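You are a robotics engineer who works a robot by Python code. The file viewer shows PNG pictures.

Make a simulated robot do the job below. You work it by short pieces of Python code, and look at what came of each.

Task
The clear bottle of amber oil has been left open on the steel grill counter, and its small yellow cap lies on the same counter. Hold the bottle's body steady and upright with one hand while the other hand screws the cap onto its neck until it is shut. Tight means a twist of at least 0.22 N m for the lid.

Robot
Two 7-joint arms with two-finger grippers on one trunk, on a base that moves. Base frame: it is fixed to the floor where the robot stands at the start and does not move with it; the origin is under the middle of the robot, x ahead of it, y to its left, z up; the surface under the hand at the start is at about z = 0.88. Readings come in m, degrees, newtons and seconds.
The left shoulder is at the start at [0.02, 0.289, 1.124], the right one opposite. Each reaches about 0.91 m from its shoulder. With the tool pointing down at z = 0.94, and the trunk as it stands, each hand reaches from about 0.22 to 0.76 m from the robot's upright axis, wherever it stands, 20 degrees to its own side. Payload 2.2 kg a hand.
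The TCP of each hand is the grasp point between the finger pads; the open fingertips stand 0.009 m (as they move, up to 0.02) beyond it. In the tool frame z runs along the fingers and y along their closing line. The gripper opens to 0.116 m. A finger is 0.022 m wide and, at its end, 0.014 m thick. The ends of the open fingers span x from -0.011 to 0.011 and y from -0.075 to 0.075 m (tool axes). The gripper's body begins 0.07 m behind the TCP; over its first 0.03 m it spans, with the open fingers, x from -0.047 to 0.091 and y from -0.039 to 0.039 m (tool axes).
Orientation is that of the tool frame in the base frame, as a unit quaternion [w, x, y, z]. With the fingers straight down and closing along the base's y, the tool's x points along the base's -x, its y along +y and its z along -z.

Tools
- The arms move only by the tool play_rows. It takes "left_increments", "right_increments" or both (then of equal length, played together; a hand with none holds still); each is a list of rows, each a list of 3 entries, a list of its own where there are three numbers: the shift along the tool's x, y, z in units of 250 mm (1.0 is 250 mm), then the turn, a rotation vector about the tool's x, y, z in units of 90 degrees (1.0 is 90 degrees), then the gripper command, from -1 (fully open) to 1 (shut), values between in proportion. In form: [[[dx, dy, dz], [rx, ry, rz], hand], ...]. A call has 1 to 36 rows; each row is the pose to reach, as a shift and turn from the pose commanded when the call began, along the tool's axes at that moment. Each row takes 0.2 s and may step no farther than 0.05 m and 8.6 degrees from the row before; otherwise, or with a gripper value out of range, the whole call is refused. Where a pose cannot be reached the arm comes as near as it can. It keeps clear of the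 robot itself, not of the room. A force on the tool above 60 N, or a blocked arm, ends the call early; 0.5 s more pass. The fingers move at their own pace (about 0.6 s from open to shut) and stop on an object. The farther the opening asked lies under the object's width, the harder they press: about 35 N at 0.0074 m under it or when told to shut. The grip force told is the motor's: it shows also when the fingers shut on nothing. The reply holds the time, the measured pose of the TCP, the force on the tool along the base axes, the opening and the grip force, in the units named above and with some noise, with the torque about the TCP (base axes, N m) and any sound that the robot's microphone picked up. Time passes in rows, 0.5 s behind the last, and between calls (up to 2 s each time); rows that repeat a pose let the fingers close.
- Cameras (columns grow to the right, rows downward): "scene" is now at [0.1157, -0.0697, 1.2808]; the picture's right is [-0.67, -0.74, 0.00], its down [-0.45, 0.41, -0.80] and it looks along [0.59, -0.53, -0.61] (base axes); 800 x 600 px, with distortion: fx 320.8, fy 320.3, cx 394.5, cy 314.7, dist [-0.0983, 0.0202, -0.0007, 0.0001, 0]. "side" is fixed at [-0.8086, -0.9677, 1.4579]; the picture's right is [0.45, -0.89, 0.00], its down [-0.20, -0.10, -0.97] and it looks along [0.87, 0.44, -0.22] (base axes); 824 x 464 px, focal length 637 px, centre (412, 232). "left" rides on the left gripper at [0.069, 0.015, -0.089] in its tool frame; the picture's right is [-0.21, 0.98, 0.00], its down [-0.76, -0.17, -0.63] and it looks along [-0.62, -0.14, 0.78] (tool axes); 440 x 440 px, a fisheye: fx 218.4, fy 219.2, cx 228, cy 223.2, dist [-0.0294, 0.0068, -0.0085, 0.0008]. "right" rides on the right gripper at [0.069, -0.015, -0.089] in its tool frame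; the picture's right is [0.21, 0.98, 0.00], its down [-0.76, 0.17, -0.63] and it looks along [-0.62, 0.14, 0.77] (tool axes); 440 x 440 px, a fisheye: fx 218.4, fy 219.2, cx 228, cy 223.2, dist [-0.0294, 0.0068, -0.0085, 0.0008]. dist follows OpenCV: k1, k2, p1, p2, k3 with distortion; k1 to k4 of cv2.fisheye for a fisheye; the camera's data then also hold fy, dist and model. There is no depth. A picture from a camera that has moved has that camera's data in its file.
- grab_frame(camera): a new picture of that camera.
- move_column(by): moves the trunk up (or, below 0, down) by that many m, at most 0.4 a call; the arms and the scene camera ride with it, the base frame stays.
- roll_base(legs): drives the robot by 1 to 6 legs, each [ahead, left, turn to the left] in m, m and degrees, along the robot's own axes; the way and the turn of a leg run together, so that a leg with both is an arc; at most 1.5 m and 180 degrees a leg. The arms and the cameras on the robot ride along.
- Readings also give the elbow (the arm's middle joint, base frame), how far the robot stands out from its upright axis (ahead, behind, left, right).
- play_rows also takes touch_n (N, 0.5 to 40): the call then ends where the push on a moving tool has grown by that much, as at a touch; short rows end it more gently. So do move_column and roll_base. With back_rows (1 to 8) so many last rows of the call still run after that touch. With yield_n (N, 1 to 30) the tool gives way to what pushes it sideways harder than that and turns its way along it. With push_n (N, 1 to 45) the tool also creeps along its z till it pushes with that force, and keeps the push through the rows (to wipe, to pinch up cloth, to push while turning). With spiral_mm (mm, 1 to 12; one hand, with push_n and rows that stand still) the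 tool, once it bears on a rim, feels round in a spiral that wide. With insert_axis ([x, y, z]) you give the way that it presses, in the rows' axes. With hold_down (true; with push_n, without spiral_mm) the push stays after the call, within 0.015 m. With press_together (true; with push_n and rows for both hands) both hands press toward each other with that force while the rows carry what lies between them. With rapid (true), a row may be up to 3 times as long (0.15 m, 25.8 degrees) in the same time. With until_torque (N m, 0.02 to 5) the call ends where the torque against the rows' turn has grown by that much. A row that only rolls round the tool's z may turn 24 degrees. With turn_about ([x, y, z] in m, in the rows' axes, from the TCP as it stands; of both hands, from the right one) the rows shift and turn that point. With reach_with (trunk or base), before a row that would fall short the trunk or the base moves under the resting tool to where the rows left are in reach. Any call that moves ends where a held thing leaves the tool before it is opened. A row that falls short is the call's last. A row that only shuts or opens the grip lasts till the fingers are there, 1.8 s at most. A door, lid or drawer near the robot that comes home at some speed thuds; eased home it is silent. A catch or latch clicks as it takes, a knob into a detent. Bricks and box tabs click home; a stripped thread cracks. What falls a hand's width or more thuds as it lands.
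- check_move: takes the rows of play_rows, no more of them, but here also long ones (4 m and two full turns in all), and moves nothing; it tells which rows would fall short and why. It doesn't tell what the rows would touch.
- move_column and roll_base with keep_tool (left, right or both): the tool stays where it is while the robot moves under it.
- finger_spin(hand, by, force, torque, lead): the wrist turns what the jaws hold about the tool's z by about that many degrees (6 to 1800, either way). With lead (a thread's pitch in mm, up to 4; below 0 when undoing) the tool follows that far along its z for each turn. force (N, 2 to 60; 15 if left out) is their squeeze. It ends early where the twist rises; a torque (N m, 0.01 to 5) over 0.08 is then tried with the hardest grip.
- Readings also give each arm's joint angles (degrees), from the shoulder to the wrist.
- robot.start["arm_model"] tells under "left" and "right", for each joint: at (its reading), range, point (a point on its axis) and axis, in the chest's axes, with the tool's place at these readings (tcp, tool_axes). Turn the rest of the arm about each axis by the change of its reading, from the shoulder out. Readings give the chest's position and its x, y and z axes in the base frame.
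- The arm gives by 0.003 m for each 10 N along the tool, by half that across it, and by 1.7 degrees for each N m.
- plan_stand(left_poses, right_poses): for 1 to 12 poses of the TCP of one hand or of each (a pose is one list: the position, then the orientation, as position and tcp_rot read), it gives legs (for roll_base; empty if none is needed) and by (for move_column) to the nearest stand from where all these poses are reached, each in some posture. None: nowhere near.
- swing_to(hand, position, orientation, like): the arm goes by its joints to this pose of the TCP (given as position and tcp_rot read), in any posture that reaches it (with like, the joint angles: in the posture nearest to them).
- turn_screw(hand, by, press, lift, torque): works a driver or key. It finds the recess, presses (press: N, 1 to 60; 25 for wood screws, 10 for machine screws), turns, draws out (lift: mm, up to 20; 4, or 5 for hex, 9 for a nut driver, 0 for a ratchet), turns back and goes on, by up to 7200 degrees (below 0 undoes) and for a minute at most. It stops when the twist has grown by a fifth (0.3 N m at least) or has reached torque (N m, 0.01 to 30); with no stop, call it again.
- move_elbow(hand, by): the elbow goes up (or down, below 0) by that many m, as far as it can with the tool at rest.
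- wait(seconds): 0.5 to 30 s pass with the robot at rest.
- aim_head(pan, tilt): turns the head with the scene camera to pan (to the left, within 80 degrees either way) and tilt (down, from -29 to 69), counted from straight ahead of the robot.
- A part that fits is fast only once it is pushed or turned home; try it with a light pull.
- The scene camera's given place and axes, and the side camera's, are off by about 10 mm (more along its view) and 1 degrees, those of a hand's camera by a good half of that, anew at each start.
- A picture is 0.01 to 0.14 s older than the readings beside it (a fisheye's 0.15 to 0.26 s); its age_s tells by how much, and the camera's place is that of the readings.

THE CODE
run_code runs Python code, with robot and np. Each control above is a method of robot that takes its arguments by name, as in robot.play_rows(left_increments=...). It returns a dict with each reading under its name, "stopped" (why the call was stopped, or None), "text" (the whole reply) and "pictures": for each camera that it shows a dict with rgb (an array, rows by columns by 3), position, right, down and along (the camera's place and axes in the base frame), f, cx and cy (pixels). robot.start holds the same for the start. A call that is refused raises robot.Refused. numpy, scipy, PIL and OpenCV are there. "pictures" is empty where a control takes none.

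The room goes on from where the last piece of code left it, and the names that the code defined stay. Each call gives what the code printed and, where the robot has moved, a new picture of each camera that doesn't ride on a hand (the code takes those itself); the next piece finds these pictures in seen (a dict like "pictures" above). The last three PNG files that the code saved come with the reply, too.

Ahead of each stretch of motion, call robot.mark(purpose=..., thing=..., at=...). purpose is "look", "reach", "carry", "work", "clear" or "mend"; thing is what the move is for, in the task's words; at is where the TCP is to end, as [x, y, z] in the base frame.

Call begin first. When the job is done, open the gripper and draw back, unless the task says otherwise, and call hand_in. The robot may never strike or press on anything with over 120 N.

Request:
begin()

```text
The code runs in /workdir/runs/start0.
clock: 0.0
left_position: [0.4006, -0.031, 1.313]
left_tcp_rot: [-0.001, 0.0, 1.0, 0.0]
left_wrist_force: [-0.1, -0.8, 0.0]
left_torque: [0.0, -0.02, 0.01]
left_grip_width: 0.1145
left_gripper_force: 0.1
left_joint angles: [161.1, -10.9, 43.8, 61.9, -5.5, -96.8, 43.9]
left_elbow: [0.1584, 0.1987, 1.452]
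right_position: [0.4662, -0.4904, 1.2903]
right_tcp_rot: [0.0, 0.0, 1.0, 0.0]
right_wrist_force: [0.1, -0.4, -0.5]
right_torque: [0.01, 0.01, 0.01]
right_grip_width: 0.1144
right_gripper_force: 0.1
right_joint angles: [160.5, 4.4, -28.8, 68.3, 5.6, -92.3, -28.4]
right_elbow: [0.1646, -0.3307, 1.4557]
trunk travel left (down, up): [-0.267, 0.223]
robot x, y, heading: [-0.0012, -0.0002, -0.2]
stands out: [0.519, 0.274, 0.353, 0.567]
chest position: [0.0046, -0.0028, 1.124]
chest axes: [[1.0, 0.0, -0.0032], [0.0, 1.0, 0.0025], [0.0032, -0.0025, 1.0]]
head pan, tilt: [-42.3, 37.1]
at 0 s; pictures: scene, side
```

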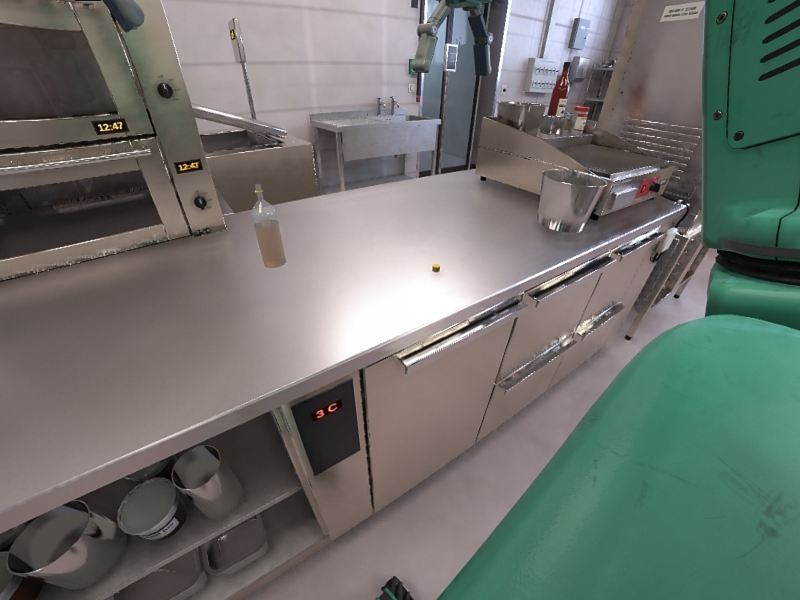

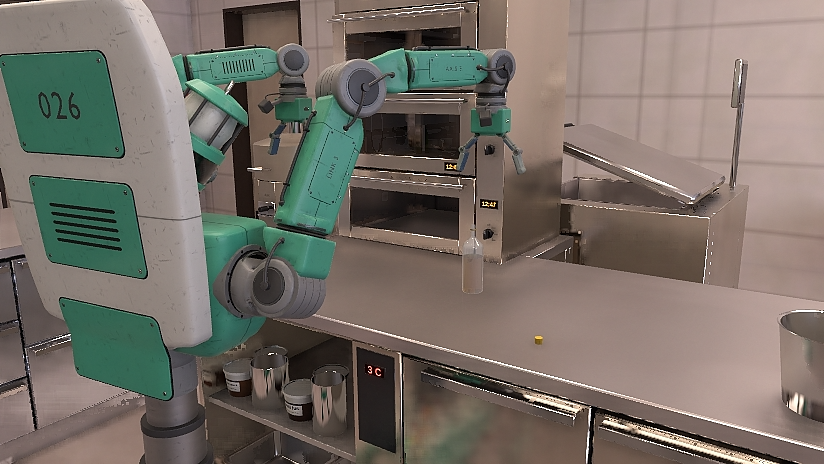

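```python
import cv2, numpy as np
from PIL import Image
print(robot.start.keys())
P=robot.start['pictures']
for k,v in P.items(): print(k,{a:b for a,b in v.items() if a!='rgb'})
print(robot.start['arm_model'])
def crop(p,box,s,name):
    im=Image.fromarray(np.asarray(p['rgb']).astype(np.uint8)).crop(box)
    im=im.resize((im.width*s,im.height*s),Image.BICUBIC); im.save(name)
crop(P['scene'],(230,170,470,290),5,'a.png')
crop(P['side'],(440,215,570,355),7,'b.png')
gl=robot.grab_frame(camera='left');gr=robot.grab_frame(camera='right')
print(gl['text'])
Image.fromarray(np.hstack([gl['pictures']['left']['rgb'],gr['pictures']['right']['rgb']]).astype(np.uint8)).resize((1760,880),Image.BICUBIC).save('c.png')
```

```text
dict_keys(['stopped', 'text', 'clock', 'left_position', 'left_tcp_rot', 'left_wrist_force', 'left_torque', 'left_grip_width', 'left_gripper_force', 'left_joint angles', 'left_elbow', 'right_position', 'right_tcp_rot', 'right_wrist_force', 'right_torque', 'right_grip_width', 'right_gripper_force', 'right_joint angles', 'right_elbow', 'trunk travel left (down, up)', 'robot x, y, heading', 'stands out', 'chest position', 'chest axes', 'head pan, tilt', 'pictures', 'arm_model'])
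scene {'position': array([ 0.1157, -0.0697,  1.2808]), 'right': array([-6.724e-01, -7.402e-01,  3.000e-04]), 'down': array([-0.4489,  0.4075, -0.7953]), 'along': array([ 0.5885, -0.5349, -0.6063]), 'f': 320.8, 'cx': 394.5, 'cy': 314.7, 'fy': 320.3, 'dist': array([-0.0983,  0.0202, -0.0007,  0.0001,  0.    ]), 'model': 'radial', 'age_s': 0.042}
right {'position': array([ 0.3984, -0.5062,  1.3783]), 'right': array([-0.2146,  0.9767,  0.0011]), 'down': array([0.7565, 0.1654, 0.6328]), 'along': array([ 0.6179,  0.1366, -0.7743]), 'f': 218.4, 'cx': 228.0, 'cy': 223.2, 'fy': 219.2, 'dist': array([-0.0294,  0.0068, -0.0085,  0.0008]), 'model': 'fisheye', 'age_s': 0.193}
left {'position': array([ 0.3294, -0.0173,  1.4011]), 'right': array([2.138e-01, 9.769e-01, 3.000e-04]), 'down': array([ 0.7574, -0.1659,  0.6315]), 'along': array([ 0.617 , -0.1347, -0.7754]), 'f': 218.4, 'cx': 228.0, 'cy': 223.2, 'fy': 219.2, 'dist': array([-0.0294,  0.0068, -0.0085,  0.0008]), 'model': 'fisheye', 'age_s': 0.199}
side {'position': array([-0.8086, -0.9677,  1.4579]), 'right': array([ 0.4507, -0.8927,  0.    ]), 'down': array([-0.1987, -0.1003, -0.9749]), 'along': array([ 0.8703,  0.4394, -0.2226]), 'f': 637.4, 'cx': 412.0, 'cy': 232.0, 'age_s': 0.013}
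{'left': {'at': [161.09, -10.95, 43.76, 61.92, -5.49, -96.77, 43.91], 'range': [[-66.0, 170.0], [-23.0, 147.0], [-147.0, 147.0], [2.0, 144.0], [-164.0, 164.0], [-115.0, 115.0], [-172.0, 172.0]], 'point': [[0.0164, 0.2184, 0.0005], [0.0164, 0.2914, 0.0004], [0.0508, 0.2709, 0.102], [0.1512, 0.2018, 0.3279], [0.2273, 0.1327, 0.3722], [0.3905, -0.0246, 0.4008], [0.3909, -0.0248, 0.3458]], 'axis': [[0.0, -1.0, 0.0025], [-0.9471, 0.0008, 0.321], [-0.3152, 0.1876, -0.9303], [0.6991, 0.7089, -0.0939], [-0.7147, 0.6882, -0.125], [-0.6936, -0.7204, -0.001], [-0.0058, 0.0042, 1.0]], 'slides': [False, False, False, False, False, False, False], 'tcp': [0.3917, -0.0254, 0.1932], 'tool_axes': [[-1.0, 0.0, -0.0058], [0.0, 1.0, -0.0042], [0.0058, -0.0042, -1.0]]}, 'right': {'at': [160.48, 4.4, -28.83, 68.34, 5.59, -92.26, -28.4], 'range': [[-66.0, 170.0], [-23.0, 147.0], [-147.0, 147.0], [2.0, 144.0], [-164.0, 164.0], [-115.0, 115.0], [-172.0, 172.0]], 'point': [[0.0164, -0.2128, 0.0016], [0.0164, -0.2858, 0.0018], [0.0524, -0.2939, 0.1046], [0.162, -0.3279, 0.3342], [0.2567, -0.3756, 0.3703], [0.4574, -0.4842, 0.3809], [0.4577, -0.4844, 0.3259]], 'axis': [[0.0, -1.0, 0.0025], [0.9436, -0.0008, -0.3311], [0.3301, -0.0744, 0.941], [0.4773, 0.8732, -0.0984], [0.8787, -0.4751, 0.0464], [-0.4757, -0.8796, 0.0011], [0.0056, -0.0042, -1.0]], 'slides': [False, False, False, False, False, False, False], 'tcp': [0.4586, -0.485, 0.1733], 'tool_axes': [[-1.0, 0.0, -0.0056], [0.0, 1.0, -0.0042], [0.0056, -0.0042, -1.0]]}}
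taken
at 0 s; pictures: a.png, b.png, c.png
```

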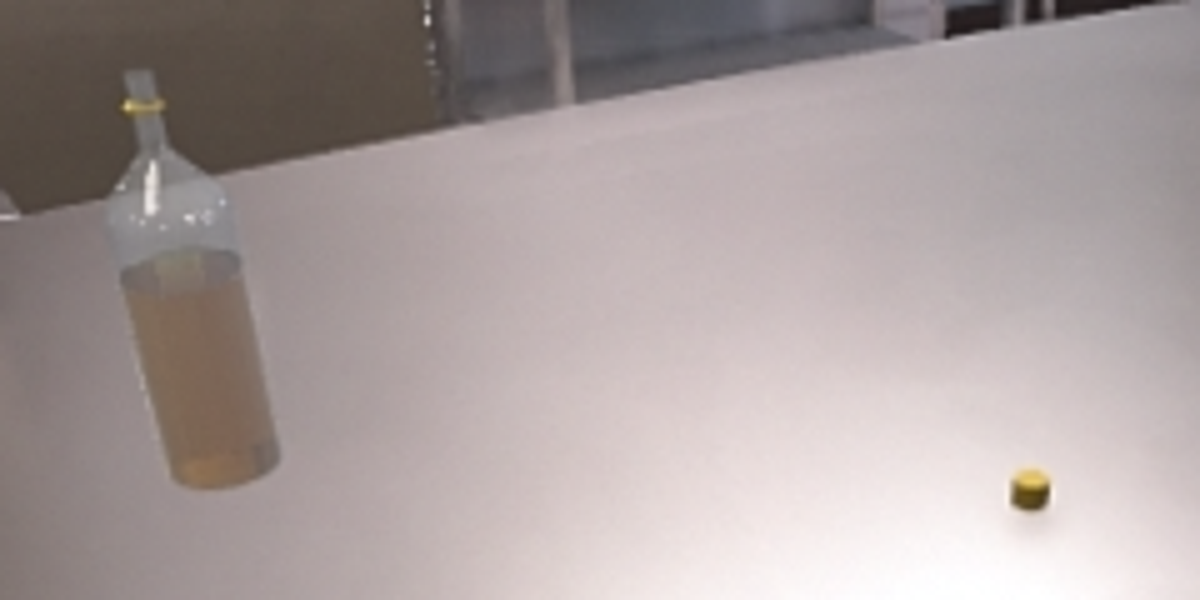

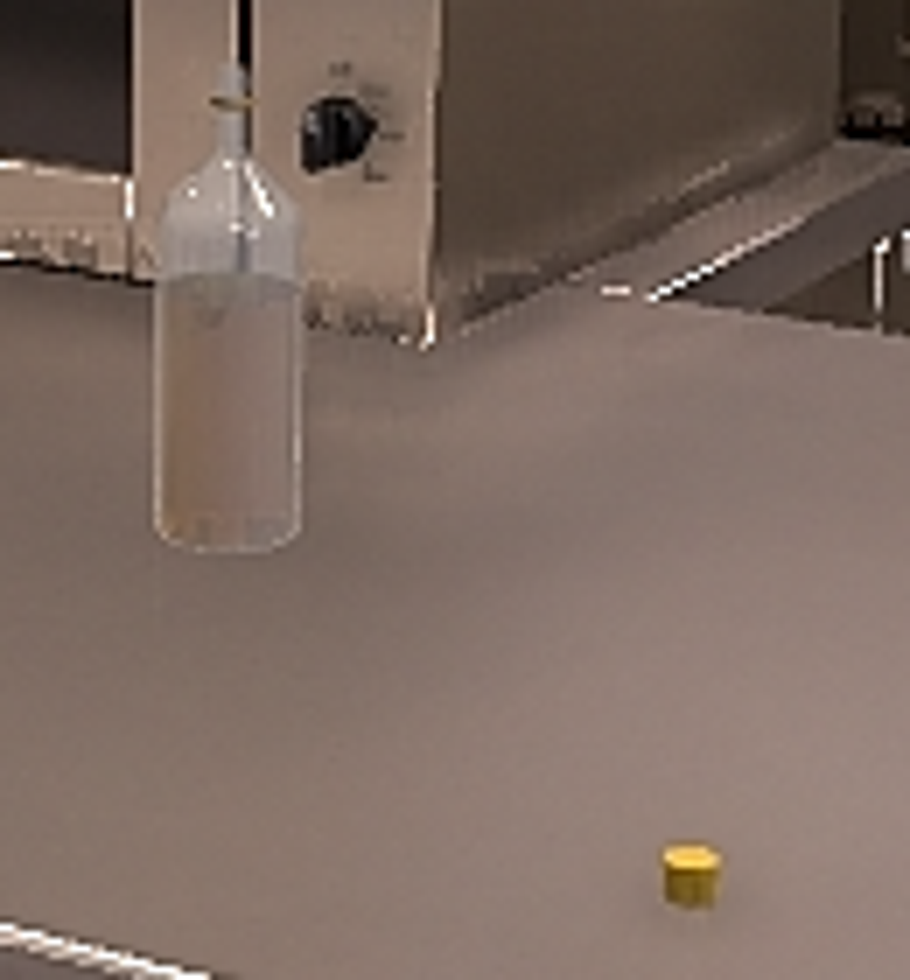

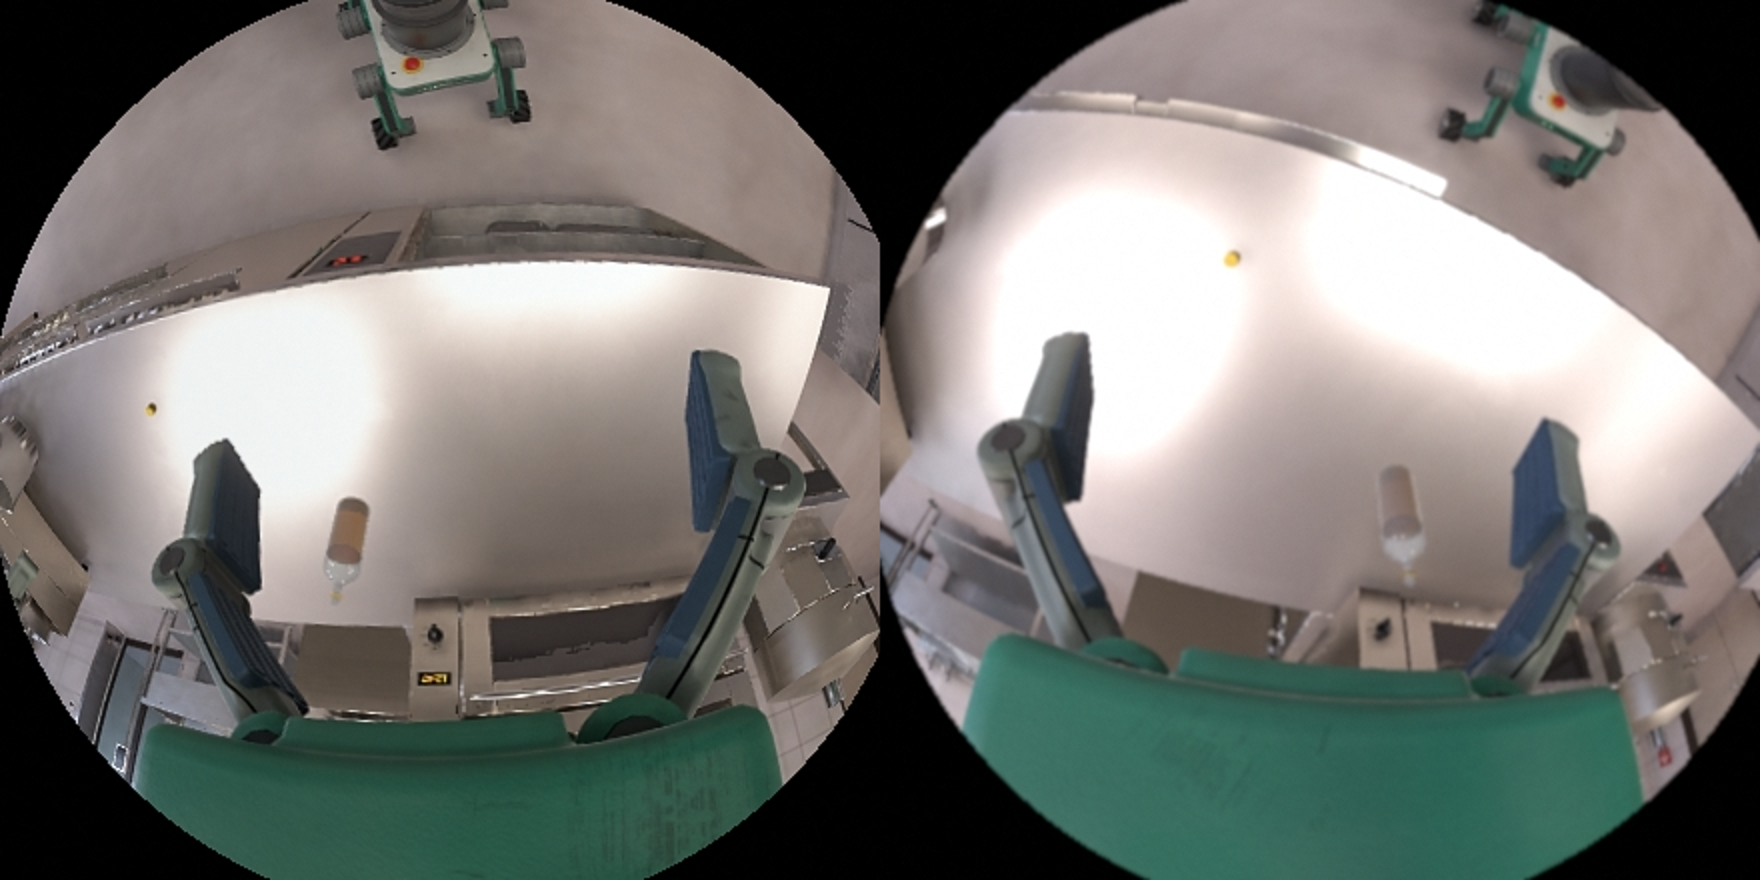

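```python
from scipy.spatial.transform import Rotation as Rot
from scipy.optimize import least_squares
np.set_printoptions(precision=4,suppress=True)
def Kof(p): return np.array([[p['f'],0,p['cx']],[0,p.get('fy',p['f']),p['cy']],[0,0,1.]])
def Rc(p):
    M=np.array([p['right'],p['down'],p['along']],float).T
    u,s,vt=np.linalg.svd(M); return u@vt
def ray(p,uv):
    pt=np.array(uv,float).reshape(1,1,2)
    m=p.get('model')
    if m=='fisheye': n=cv2.fisheye.undistortPoints(pt,Kof(p),np.array(p['dist'],float))[0,0]
    elif m=='radial': n=cv2.undistortPointsIter(pt,Kof(p),np.array(p['dist'],float),None,None,(3,100,1e-9))[0,0]
    else: n=np.array([(uv[0]-p['cx'])/p['f'],(uv[1]-p['cy'])/p['f']])
    d=Rc(p)@np.array([n[0],n[1],1.]); return np.array(p['position'],float),d/np.linalg.norm(d)
def proj(p,X):
    X=np.atleast_2d(np.array(X,float)); c=(X-np.array(p['position']))@Rc(p)
    m=p.get('model')
    if m=='fisheye': return cv2.fisheye.projectPoints(c.reshape(-1,1,3),np.zeros(3),np.zeros(3),Kof(p),np.array(p['dist'],float))[0].reshape(-1,2)
    return cv2.projectPoints(c.reshape(-1,1,3),np.zeros(3),np.zeros(3),Kof(p),np.array(p['dist'],float) if m else None)[0].reshape(-1,2)
def tri(obs):
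    A=np.zeros((3,3));b=np.zeros(3)
    rs=[ray(p,uv) for p,uv in obs]
    for o,d in rs:
        M=np.eye(3)-np.outer(d,d);A+=M;b+=M@o
    X=np.linalg.solve(A,b)
    return X,[float(np.linalg.norm(np.cross(X-o,d))) for o,d in rs]
def onz(p,uv,z):
    o,d=ray(p,uv); return o+d*(z-o[2])/d[2]
L=gl['pictures']['left'];R=gr['pictures']['right']
def montage(items,name):
    ims=[]
    for p,box,s in items:
        im=Image.fromarray(np.asarray(p['rgb']).astype(np.uint8)).crop(box)
        ims.append(im.resize((im.width*s,im.height*s),Image.BICUBIC))
    W=sum(i.width for i in ims);H=max(i.height for i in ims)
    o=Image.new('RGB',(W,H));x=0
    for i in ims:o.paste(i,(x,0));x+=i.width
    o.save(name)
montage([(L,(150,240,200,310),10),(R,(235,225,285,300),10),(L,(65,195,85,215),10),(R,(166,120,186,140),10)],'a.png')
cap_obs=[(P['scene'],(435.6,267.4)),(P['side'],(538.4,339.6)),(L,(75.3,204)),(R,(175.7,128.7))]
print('cap',tri(cap_obs))
for p,uv in cap_obs: print(onz(p,uv,0.887))
col=[(P['scene'],(258.2,190.8)),(P['side'],(472.6,229)),(L,(168,297.3)),(R,(264.5,288))]
print('collar',tri(col))
bot=[(P['scene'],(274.5,262.2)),(P['side'],(472,290))]
print(tri(bot))
for p,uv in bot: print(onz(p,uv,0.88))
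for uv in [(0,515),(270,403),(360,364),(520,290),(680,208)]: print('edge',onz(P['scene'],uv,0.88))
for uv in [(0,283),(228,231)]: print('oven',onz(P['scene'],uv,0.88))
```

```text
cap (array([ 0.5462, -0.6013,  0.8942]), [0.01280095739499148, 0.007841174561599478, 0.006768734815688398, 0.007296621422618672])
[ 0.5741 -0.6264  0.887 ]
[ 0.557  -0.6058  0.887 ]
[ 0.5433 -0.6011  0.887 ]
[ 0.5429 -0.5971  0.887 ]
collar (array([ 0.838 , -0.32  ,  1.0708]), [0.013750645640824684, 0.009776983056890643, 0.007615518228508093, 0.007168455008054026])
(array([ 0.8547, -0.3274,  0.8891]), [0.009611014134066176, 0.009611014134065994])
[ 0.8927 -0.3414  0.88  ]
[ 0.8522 -0.325   0.88  ]
edge [0.5285 0.2005 0.88  ]
edge [ 0.4673 -0.1304  0.88  ]
edge [ 0.4409 -0.2852  0.88  ]
edge [ 0.3783 -0.704   0.88  ]
edge [ 0.2412 -1.8318  0.88  ]
oven [1.33   0.2768 0.88  ]
oven [ 1.2106 -0.3231  0.88  ]
at 0 s; pictures: a.png
```

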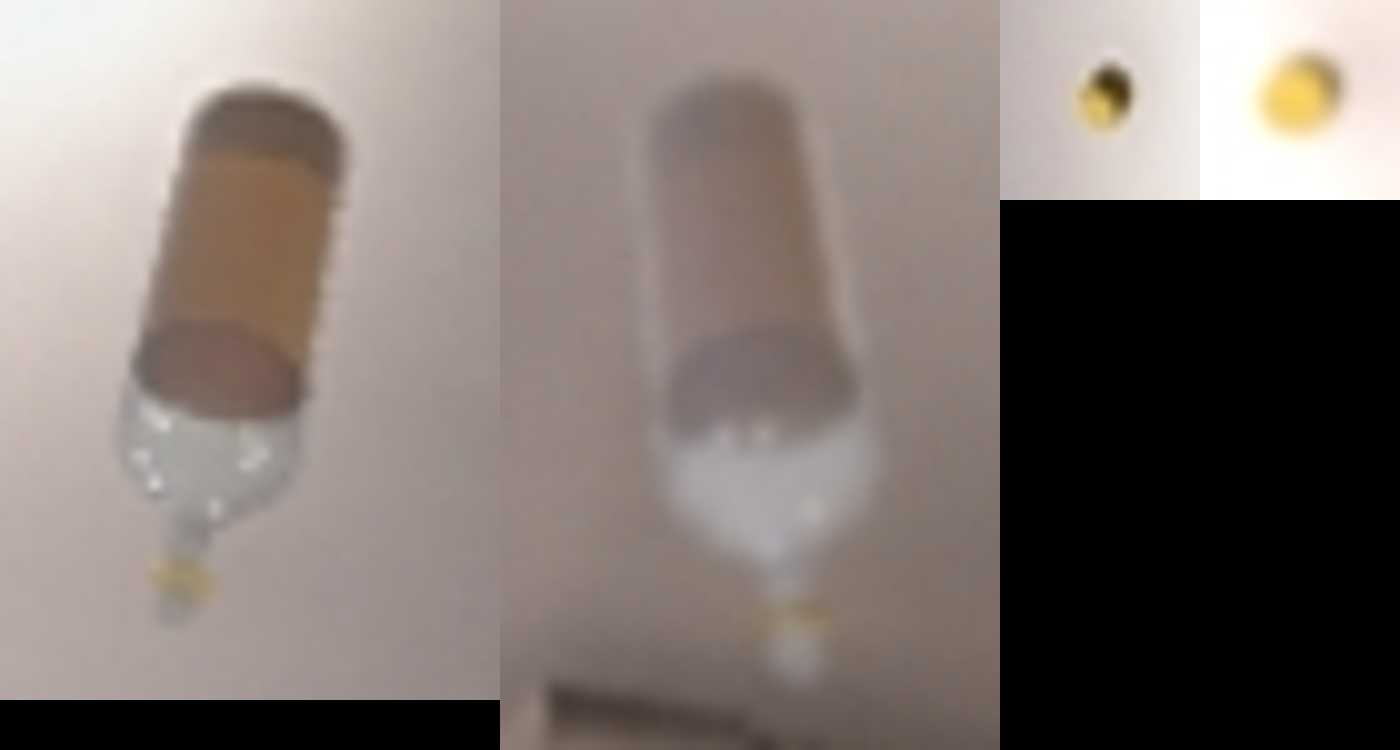

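```python
for uv in [(385/2,148/2),(372/2,125/2),(522/2,122/2),(530/2,100/2),(365/2,82/2),(512/2,52/2)]: print('wheel L',onz(L,uv,0.04))
for uv in [((1440-880)/2,130/2),((1565-880)/2,184/2)]: print('wheel R',onz(R,uv,0.04))
print('wheel scene',onz(P['scene'],(390,578),0.06))
for uv in [(100/2,340/2),(300/2,283/2),(500/2,262/2),(700/2,265/2),(828/2,289/2)]: print('edge L',onz(L,uv,0.88))
for uv in [(1100,112),(1300,152),(1450,200),(1600,290)]: print('edge R',onz(R,((uv[0]-880)/2,uv[1]/2),0.88))
for uv in [(1200,103),(1445,180)]: print('handle R',onz(R,((uv[0]-880)/2,uv[1]/2),0.82))
for uv in [(245,598),(330,542),(375,513),(478,441),(600,350)]: print('foot',onz(P['scene'],uv,0.0),onz(P['scene'],uv,0.15))
montage([(L,(130,0,310,150),5),(P['side'],(100,300,500,464),2)],'a.png')
def quat(M):
    q=Rot.from_matrix(M).as_quat(); return [q[3],q[0],q[1],q[2]]
def mat(q): return Rot.from_quat([q[1],q[2],q[3],q[0]]).as_matrix()
def Rdown(yaw): return Rot.from_euler('z',yaw,degrees=True).as_matrix()@np.diag([-1.,1,-1])
def Rside(yaw,pitch=0):
    z=np.array([np.cos(np.radians(yaw))*np.cos(np.radians(pitch)),np.sin(np.radians(yaw))*np.cos(np.radians(pitch)),-np.sin(np.radians(pitch))])
    y=np.cross(z,[0,0,1.]);y/=np.linalg.norm(y);return np.array([np.cross(y,z),y,z]).T
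for yaw in (-30,-45,-60):
    r=robot.plan_stand(left_poses=[[0.84,-0.32,0.995]+quat(Rside(yaw))],right_poses=[[0.84,-0.32,1.09]+quat(Rdown(0)),[0.84,-0.32,1.13]+quat(Rdown(0)),[0.545,-0.6,0.895]+quat(Rdown(0))])
    print(yaw,r['text'])
```

```text
wheel L [ 0.2681 -0.2168  0.04  ]
wheel L [ 0.1829 -0.2357  0.04  ]
wheel L [0.2715 0.1919 0.04  ]
wheel L [0.2023 0.2297 0.04  ]
wheel L [ 0.0344 -0.2215  0.04  ]
wheel L [0.0323 0.2119 0.04  ]
wheel R [ 0.2523 -0.2289  0.04  ]
wheel R [0.2623 0.2108 0.04  ]
wheel scene [ 0.306 -0.224  0.06 ]
edge L [ 0.3919 -0.6426  0.88  ]
edge L [ 0.4395 -0.2451  0.88  ]
edge L [0.4758 0.0053 0.88  ]
edge L [0.51   0.2764 0.88  ]
edge L [0.5537 0.5482 0.88  ]
edge R [ 0.3693 -0.7908  0.88  ]
edge R [ 0.4081 -0.543   0.88  ]
edge R [ 0.4218 -0.3697  0.88  ]
edge R [ 0.4584 -0.1317  0.88  ]
handle R [ 0.3569 -0.6831  0.82  ]
handle R [ 0.4007 -0.3669  0.82  ]
foot [0.5759 0.1543 0.    ] [0.522 0.128 0.15 ]
foot [ 0.5359 -0.1463  0.    ] [ 0.4867 -0.1373  0.15  ]
foot [ 0.5071 -0.3279  0.    ] [ 0.4613 -0.2977  0.15  ]
foot [ 0.4312 -0.8537  0.    ] [ 0.3942 -0.7619  0.15  ]
foot [ 0.2767 -1.8728  0.    ] [ 0.2578 -1.6617  0.15  ]
-30 legs: None
by: None
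-45 legs: None
by: None
-60 legs: None
by: None
at 0 s; pictures: scene, side, a.png
```

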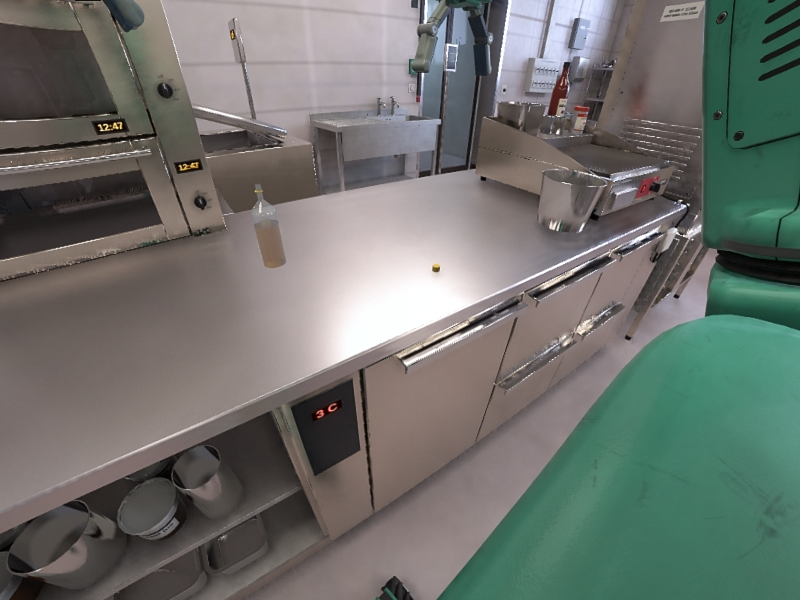

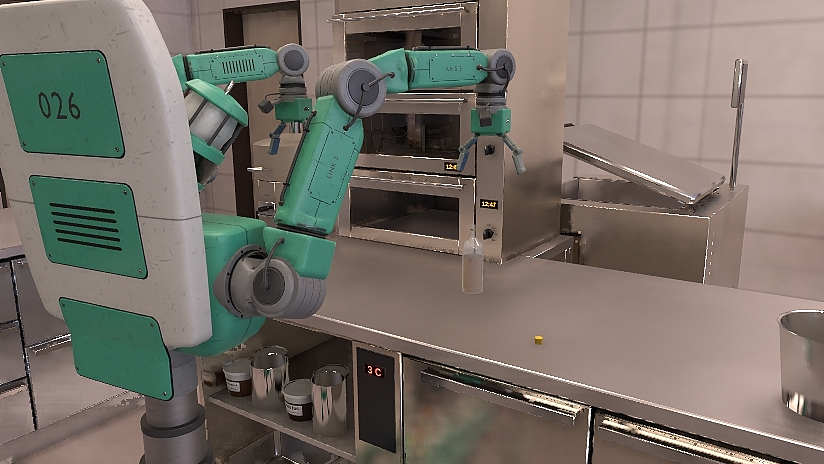

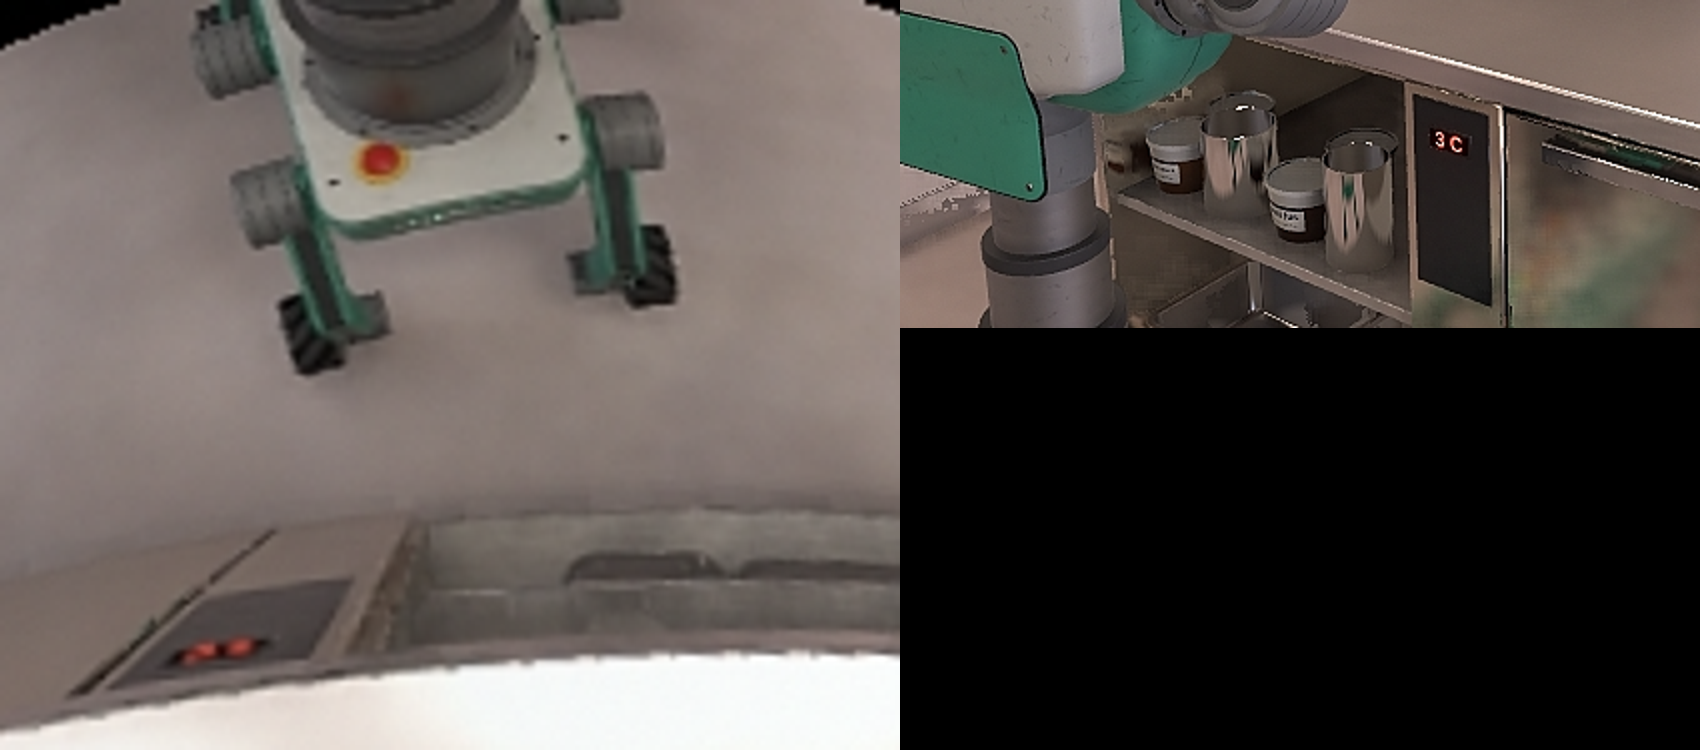

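```python
AM=robot.start['arm_model']
def fk(h,q):
    m=AM[h];Rm=np.eye(3);t=np.zeros(3);pts=[]
    for i in range(7):
        a=np.array(m['axis'][i]);a=a/np.linalg.norm(a);p=np.array(m['point'][i])
        pts.append(Rm@p+t)
        Ri=cv2.Rodrigues(a*np.radians(q[i]-m['at'][i]))[0]
        t=t+Rm@(p-Ri@p);Rm=Rm@Ri
    return Rm@np.array(m['tcp'])+t,Rm@np.array(m['tool_axes']).T,np.array(pts)
def ik(h,pos,Rt,stand,q0,w=0.002):
    x,y,hd,dz=stand;Rb=Rot.from_euler('z',hd,degrees=True).as_matrix()
    c=np.array([x,y,1.124+dz])+Rb@np.array([0.008,-0.004,-0.005])
    pc=Rb.T@(np.array(pos)-c);Rc_=Rb.T@Rt
    rg=np.array(AM[h]['range'],float)
    def f(q):
        p,Rm,_=fk(h,q)
        return np.r_[(p-pc)*1000,np.degrees(cv2.Rodrigues(Rm@Rc_.T)[0].ravel())*3,w*(q-q0)]
    s=least_squares(f,np.clip(q0,rg[:,0]+1,rg[:,1]-1),bounds=(rg[:,0],rg[:,1]),max_nfev=80)
    return s.x,np.linalg.norm(s.fun[:6]),fk(h,s.x)[2]@Rb.T+c
B=np.array([0.84,-0.32]);C=np.array([0.545,-0.6])
n=np.array([np.cos(np.radians(-7.7)),np.sin(np.radians(-7.7))]);tv=np.array([-n[1],n[0]])
for dist,lat,th in [(0.69,0.10,0),(0.69,0.15,0),(0.69,0.2,0),(0.71,0.15,5),(0.66,0.15,0)]:
    c=B-n*dist+tv*lat
    for dz in (0.05,0.12):
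        st=(c[0],c[1],-7.7+th,dz)
        qr,er,_=ik('right',[*B,1.10],Rdown(0),st,np.array([110,4,-10,40,5,-60,0.]))
        print(np.array(st),'R',qr.round(0),round(er,1))
        for yaw in (-40,-55):
            ql,el,pts=ik('left',[*B,0.995],Rside(yaw),st,np.array([70,-15,90,40,-60,0,-40.]))
            print('     L',yaw,ql.round(0),round(el,1),pts[3])
for nm,kw in [('R only',dict(right_poses=[[0.84,-0.32,1.1]+quat(Rdown(0))])),('L only',dict(left_poses=[[0.84,-0.32,0.995]+quat(Rside(-45))]))]:
    print(nm,robot.plan_stand(**kw)['text'])
```

```text
[ 0.1696 -0.1285 -7.7     0.05  ] R [106. -13.  33.  10. -29. -96.  11.] 1.7
     L -40 [ 50.   3. 122.  76. -22.  27.  62.] 0.0 [0.5173 0.1044 0.9459]
     L -55 [ 54.   7. 120.  73.  16.  10.  32.] 0.0 [0.535  0.1301 0.9659]
[ 0.1696 -0.1285 -7.7     0.12  ] R [107.  -9.  31.  27. -27. -83.  15.] 0.0
     L -40 [ 42.  -1. 127.  69. -37.  18.  68.] 0.0 [0.4835 0.0867 0.9824]
     L -55 [ 48.   5. 120.  65.  13.   2.  29.] 0.0 [0.5144 0.1164 1.01  ]
[ 0.1763 -0.0789 -7.7     0.05  ] R [115.  -7.  19.  29. -14. -87.   8.] 0.0
     L -40 [ 52.  -4. 119.  68. -28.  27.  68.] 0.0 [0.5233 0.1096 0.9595]
     L -55 [ 54.  -0. 120.  66.   9.  10.  36.] 0.0 [0.5375 0.1322 0.9706]
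[ 0.1763 -0.0789 -7.7     0.12  ] R [113.  -6.  21.  37. -18. -77.  10.] 0.0
     L -40 [ 44.  -8. 126.  60. -47.  19.  77.] 0.0 [0.4891 0.091  0.9975]
     L -55 [ 49.  -3. 122.  57.  10.   1.  28.] 0.0 [0.5142 0.116  1.0151]
[ 0.183  -0.0294 -7.7     0.05  ] R [118.  -4.  13.  36. -10. -83.   3.] 0.0
     L -40 [ 53. -13. 121.  58. -34.  25.  71.] 0.0 [0.5168 0.1073 0.9718]
     L -55 [ 56.  -8. 120.  56.  -0.   8.  43.] 0.0 [0.5366 0.1325 0.9835]
[ 0.183  -0.0294 -7.7     0.12  ] R [116.  -3.  13.  43. -11. -74.   4.] 0.0
     L -40 [ 46. -17. 127.  48. -61.  17.  88.] 0.0 [0.487  0.0885 1.0192]
     L -55 [ 51. -12. 123.  46.  36.  -2.  -0.] 0.0 [0.5141 0.1138 1.0336]
[ 0.1565 -0.0762 -2.7     0.05  ] R [117.  -3.  12.  34.  -9. -84.   7.] 0.0
     L -40 [ 54. -13. 121.  54. -31.  18.  69.] 0.0 [0.4824 0.0859 0.9815]
     L -55 [ 62.  -8. 112.  50.  18.   1.  34.] 0.0 [0.5094 0.1124 1.0117]
[ 0.1565 -0.0762 -2.7     0.12  ] R [115.  -3.  12.  41. -10. -75.   7.] 0.0
     L -40 [ 48. -18. 129.  44. -70.  10.  97.] 0.0 [0.4546 0.0612 1.0302]
     L -55 [ 57. -13. 113.  38.  13. -10.  34.] 0.0 [0.4898 0.0862 1.0633]
[ 0.206  -0.0829 -7.7     0.05  ] R [124.  -5.  18.  48. -12. -77.  10.] 0.0
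     L -40 [ 48.  -3. 120.  76. -27.  31.  64.] 0.0 [0.5417 0.116  0.9409]
     L -55 [ 51.   2. 120.  74.   1.  15.  42.] 0.0 [0.559  0.1433 0.9544]
[ 0.206  -0.0829 -7.7     0.12  ] R [121.  -6.  17.  53. -12. -69.  10.] 0.0
     L -40 [ 40.  -6. 125.  68. -42.  22.  70.] 0.0 [0.5048 0.1007 0.9781]
     L -55 [ 44.  -1. 124.  66.   1.   6.  34.] 0.0 [0.5285 0.1272 0.9925]
R only legs: [[0.15, 0.0, 0.0], [0.0, 0.0, 30.0]]
by: 0.0
L only legs: [[0.15, -0.15, 0.0], [0.0, 0.0, -15.0]]
by: 0.0
at 0 s; pictures: scene, side
```

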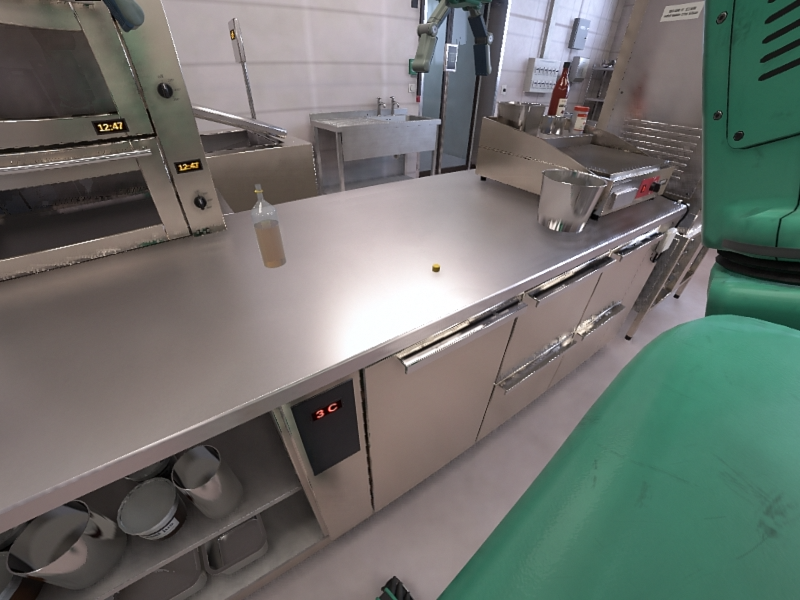

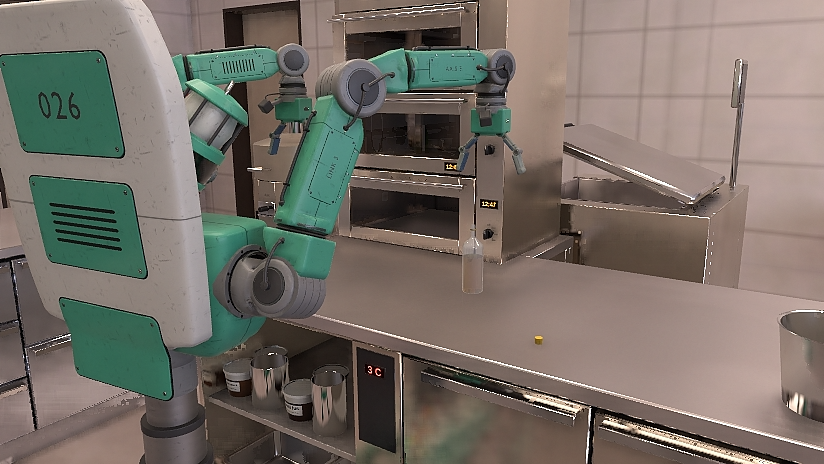

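```python
views=[]
def snap(*cams):
    out={}
    for c in cams:
        g=robot.grab_frame(camera=c); out[c]=g['pictures'][c]
    views.append(out); return out
views.append({'left':L,'right':R,'scene':P['scene'],'side':P['side']})
robot.mark(purpose='reach',thing='bottle of oil and its yellow cap',at=[0.57,-0.59,1.41])
r=robot.move_column(by=0.12)
r=robot.roll_base(legs=[[0.175,-0.028,-7.5]])
print(r['text'])
v=snap('left','right','scene')
montage([(v['left'],(0,0,440,440),2),(v['right'],(0,0,440,440),2)],'a.png')
```

```text
clock: 4.1
left_position: [0.5654, -0.1251, 1.4327]
left_tcp_rot: [-0.001, 0.066, 0.998, 0.001]
left_wrist_force: [-0.6, 0.2, 0.2]
left_torque: [0.02, -0.04, 0.0]
left_grip_width: 0.1145
left_gripper_force: 0.2
left_joint angles: [161.1, -11.1, 43.7, 61.8, -5.4, -96.9, 43.9]
left_elbow: [0.3528, 0.1346, 1.5697]
right_position: [0.5749, -0.5885, 1.4104]
right_tcp_rot: [-0.001, 0.065, 0.998, 0.0]
right_wrist_force: [-0.6, 0.3, 0.4]
right_torque: [0.01, -0.01, 0.01]
right_grip_width: 0.1144
right_gripper_force: 0.1
right_joint angles: [160.5, 4.4, -29.0, 68.4, 5.7, -92.3, -28.6]
right_elbow: [0.2959, -0.3908, 1.5748]
trunk travel left (down, up): [-0.388, 0.102]
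robot x, y, heading: [0.176, -0.0421, -7.6]
stands out: [0.519, 0.295, 0.353, 0.568]
chest position: [0.1783, -0.0436, 1.2441]
chest axes: [[0.9915, -0.1297, -0.0031], [0.1297, 0.9915, 0.0027], [0.0027, -0.0031, 1.0]]
head pan, tilt: [-42.3, 37.1]
at 4 s; pictures: scene, side, a.png
```

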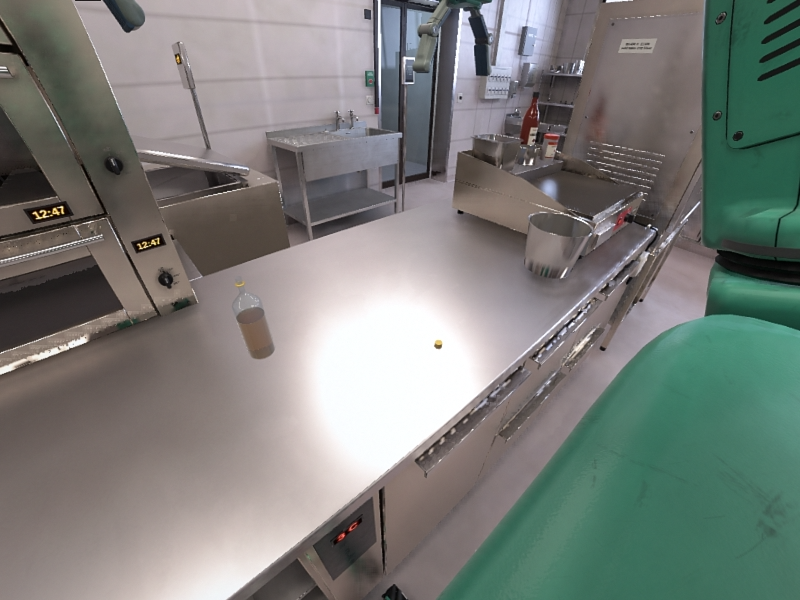

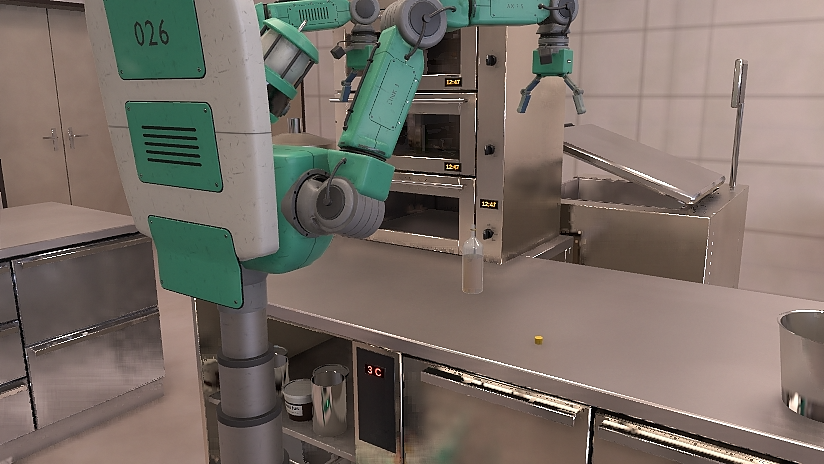

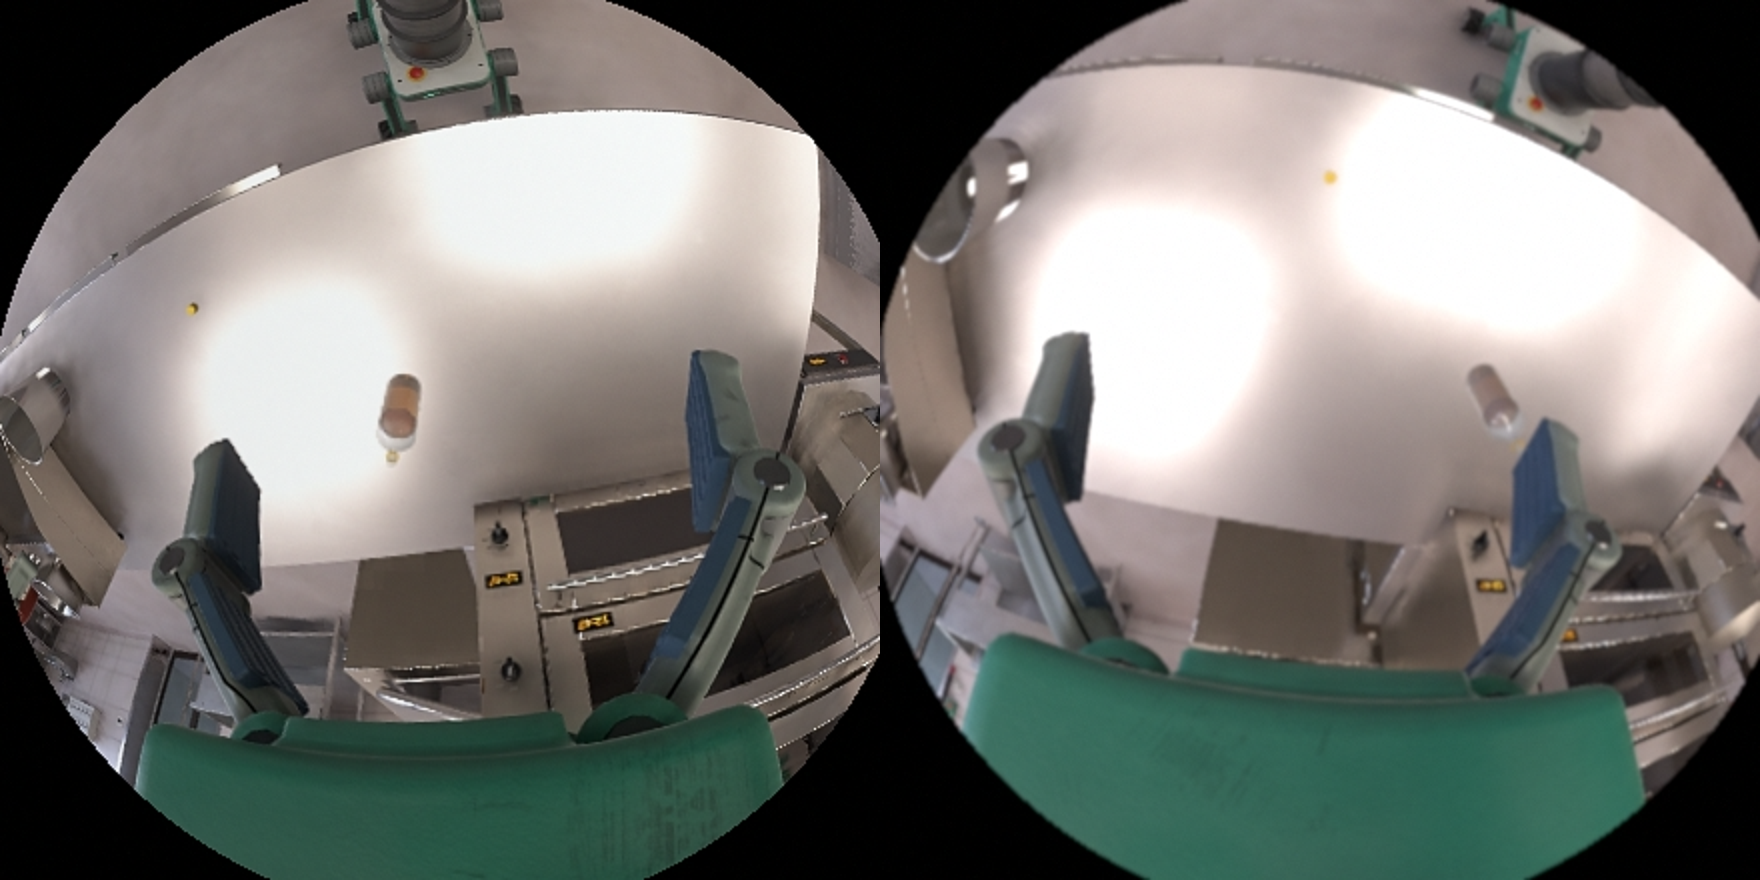

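```python
v1=v;S=r
print('cap',tri([(L,(75.3,204)),(R,(175.7,128.7)),(v['left'],(96,154)),(v['right'],(224.6,88.2))]))
print('cap all',tri(cap_obs+[(v['left'],(96,154)),(v['right'],(224.6,88.2)),(v['scene'],(437.7,343.7))]))
print('collar',tri([(L,(167.7,297.3)),(R,(263.8,286.6)),(v['left'],(195.5,227.7)),(v['right'],(319,221.5))]))
montage([(v['left'],(175,180,225,240),10),(v['right'],(285,175,335,235),10),(v['scene'],(220,270,290,365),7)],'a.png')
def pose(S,h): return np.array(S[h+'_position'],float),mat(S[h+'_tcp_rot'])
cmd={h:pose(S,h) for h in('left','right')}
grip={'left':-1.,'right':-1.}
def g_of(w): return float(np.clip(1-2*w/0.116,-1,1))
def rows_of(h,path):
    p0,R0=cmd[h];out=[]
    for p,Rm,g in path:
        out.append([(R0.T@(np.array(p)-p0)/0.25).tolist(),(Rot.from_matrix(R0.T@Rm).as_rotvec(degrees=True)/90).tolist(),float(g)])
    return out
def ease(N,a=0.2):
    t=(np.arange(N)+.5)/N;w=np.minimum(1,np.minimum(t,1-t)/a) if a>0 else np.ones(N);return np.cumsum(w)/w.sum()
def mkpath(h,p1,R1,g1,N,via=None,a=0.2):
    p0,R0=cmd[h];p1=np.array(p1,float);rv=Rot.from_matrix(R0.T@R1).as_rotvec();out=[]
    cps=[p0]+[np.array(x,float) for x in (via or [])]+[p1]
    for s in ease(N,a):
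        c=cps
        while len(c)>1: c=[(1-s)*c[i]+s*c[i+1] for i in range(len(c)-1)]
        out.append((c[0],R0@Rot.from_rotvec(rv*s).as_matrix(),grip[h]+(g1-grip[h])*s))
    return out
def play(paths,check=False,**kw):
    global S
    args={h+'_increments':rows_of(h,p) for h,p in paths.items()}
    if check: return robot.check_move(**args)
    S=robot.play_rows(**args,**kw)
    for h,p in paths.items():
        cmd[h]=pose(S,h) if S['stopped'] else (np.array(p[-1][0]),p[-1][1]); grip[h]=p[-1][2]
    return S
YL=-50;RL=Rside(YL);B=np.array([0.84,-0.32])
preL=np.r_[B,1.0]-RL[:,2]*0.10
pl=mkpath('left',preL,RL,-1,24,via=[preL-RL[:,2]*0.10+[0,0,0.03]])
pr=mkpath('right',[0.545,-0.6,0.975],Rdown(100),g_of(0.055),24)
print(play({'left':pl,'right':pr},check=True)['text'])
st=(0.176,-0.042,-7.6,0.12)
for h,pp in(('left',pl),('right',pr)):
    q=np.array(S[h+'_joint angles'])
    for i,(p,Rm,g) in enumerate(pp):
        q,e,pts=ik(h,p,Rm,st,q)
        if i%3==2: print(h,p,q.round(0),round(e,1),pts[3])
```

```text
cap (array([ 0.5411, -0.5975,  0.8901]), [0.0009265808510550369, 0.0013452688282551588, 0.0011280298958601326, 0.0015624949459357772])
cap all (array([ 0.5449, -0.5993,  0.897 ]), [0.011471694981687966, 0.01090268517243195, 0.007257662148996111, 0.0060435078940424825, 0.00790918014238419, 0.0049774178303320996, 0.013080572257653796])
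collar (array([ 0.8325, -0.3152,  1.0655]), [0.0040752792397062525, 0.0014555141158091303, 0.0006389299392378484, 0.004072340984627747])
every row is in reach
left [ 0.5795 -0.1293  1.3943] [161. -11.  40.  68.   1. -89.  46.] 0.0 [0.3629 0.1363 1.5668]
left [ 0.6173 -0.142   1.2947] [157. -10.  31.  82.  17. -67.  45.] 0.0 [0.3896 0.1405 1.5567]
left [ 0.6562 -0.1579  1.1998] [147.  -9.  25.  91.  38. -48.  37.] 0.0 [0.4435 0.1448 1.5263]
left [ 0.691  -0.1755  1.1232] [133.  -2.  28.  95.  63. -32.  21.] 0.0 [0.5157 0.1737 1.4677]
left [ 0.7219 -0.1948  1.0647] [114.   7.  39.  94.  96. -23. -12.] 0.0 [0.5794 0.2209 1.3686]
left [ 0.7487 -0.2159  1.0244] [102.   6.  43.  90. 127. -36. -32.] 0.0 [0.5984 0.2088 1.292 ]
left [ 0.7693 -0.236   1.0038] [ 89.   5.  52.  84. 140. -46. -39.] 0.0 [0.6004 0.1967 1.2172]
left [ 0.7757 -0.2434  1.    ] [ 85.   4.  56.  82. 143. -49. -41.] 0.0 [0.597  0.1896 1.1917]
right [ 0.5734 -0.5891  1.3891] [161.   5. -27.  72.   4. -89. -33.] 0.0 [ 0.2968 -0.3978  1.574 ]
right [ 0.5693 -0.5907  1.3287] [163.   9. -22.  83.  -2. -78. -43.] 0.0 [ 0.2821 -0.4182  1.5749]
right [ 0.5646 -0.5925  1.2607] [163.  15. -17.  92. -10. -68. -54.] 0.0 [ 0.2738 -0.4532  1.5669]
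right [ 0.5599 -0.5942  1.1927] [162.  22. -13.  99. -19. -59. -64.] 0.0 [ 0.2748 -0.4928  1.549 ]
right [ 0.5553 -0.596   1.1247] [158.  29. -10. 104. -28. -51. -74.] 0.0 [ 0.2847 -0.53    1.5225]
right [ 0.5506 -0.5978  1.0567] [152.  35.  -8. 106. -38. -44. -83.] 0.0 [ 0.3006 -0.5628  1.4881]
right [ 0.5465 -0.5994  0.9963] [144.  39.  -5. 106. -47. -39. -92.] 0.0 [ 0.3176 -0.5871  1.4515]
right [ 0.545 -0.6    0.975] [141.  41.  -4. 106. -50. -37. -95.] 0.0 [ 0.3237 -0.5945  1.4373]
at 4 s; pictures: scene, side, a.png
```

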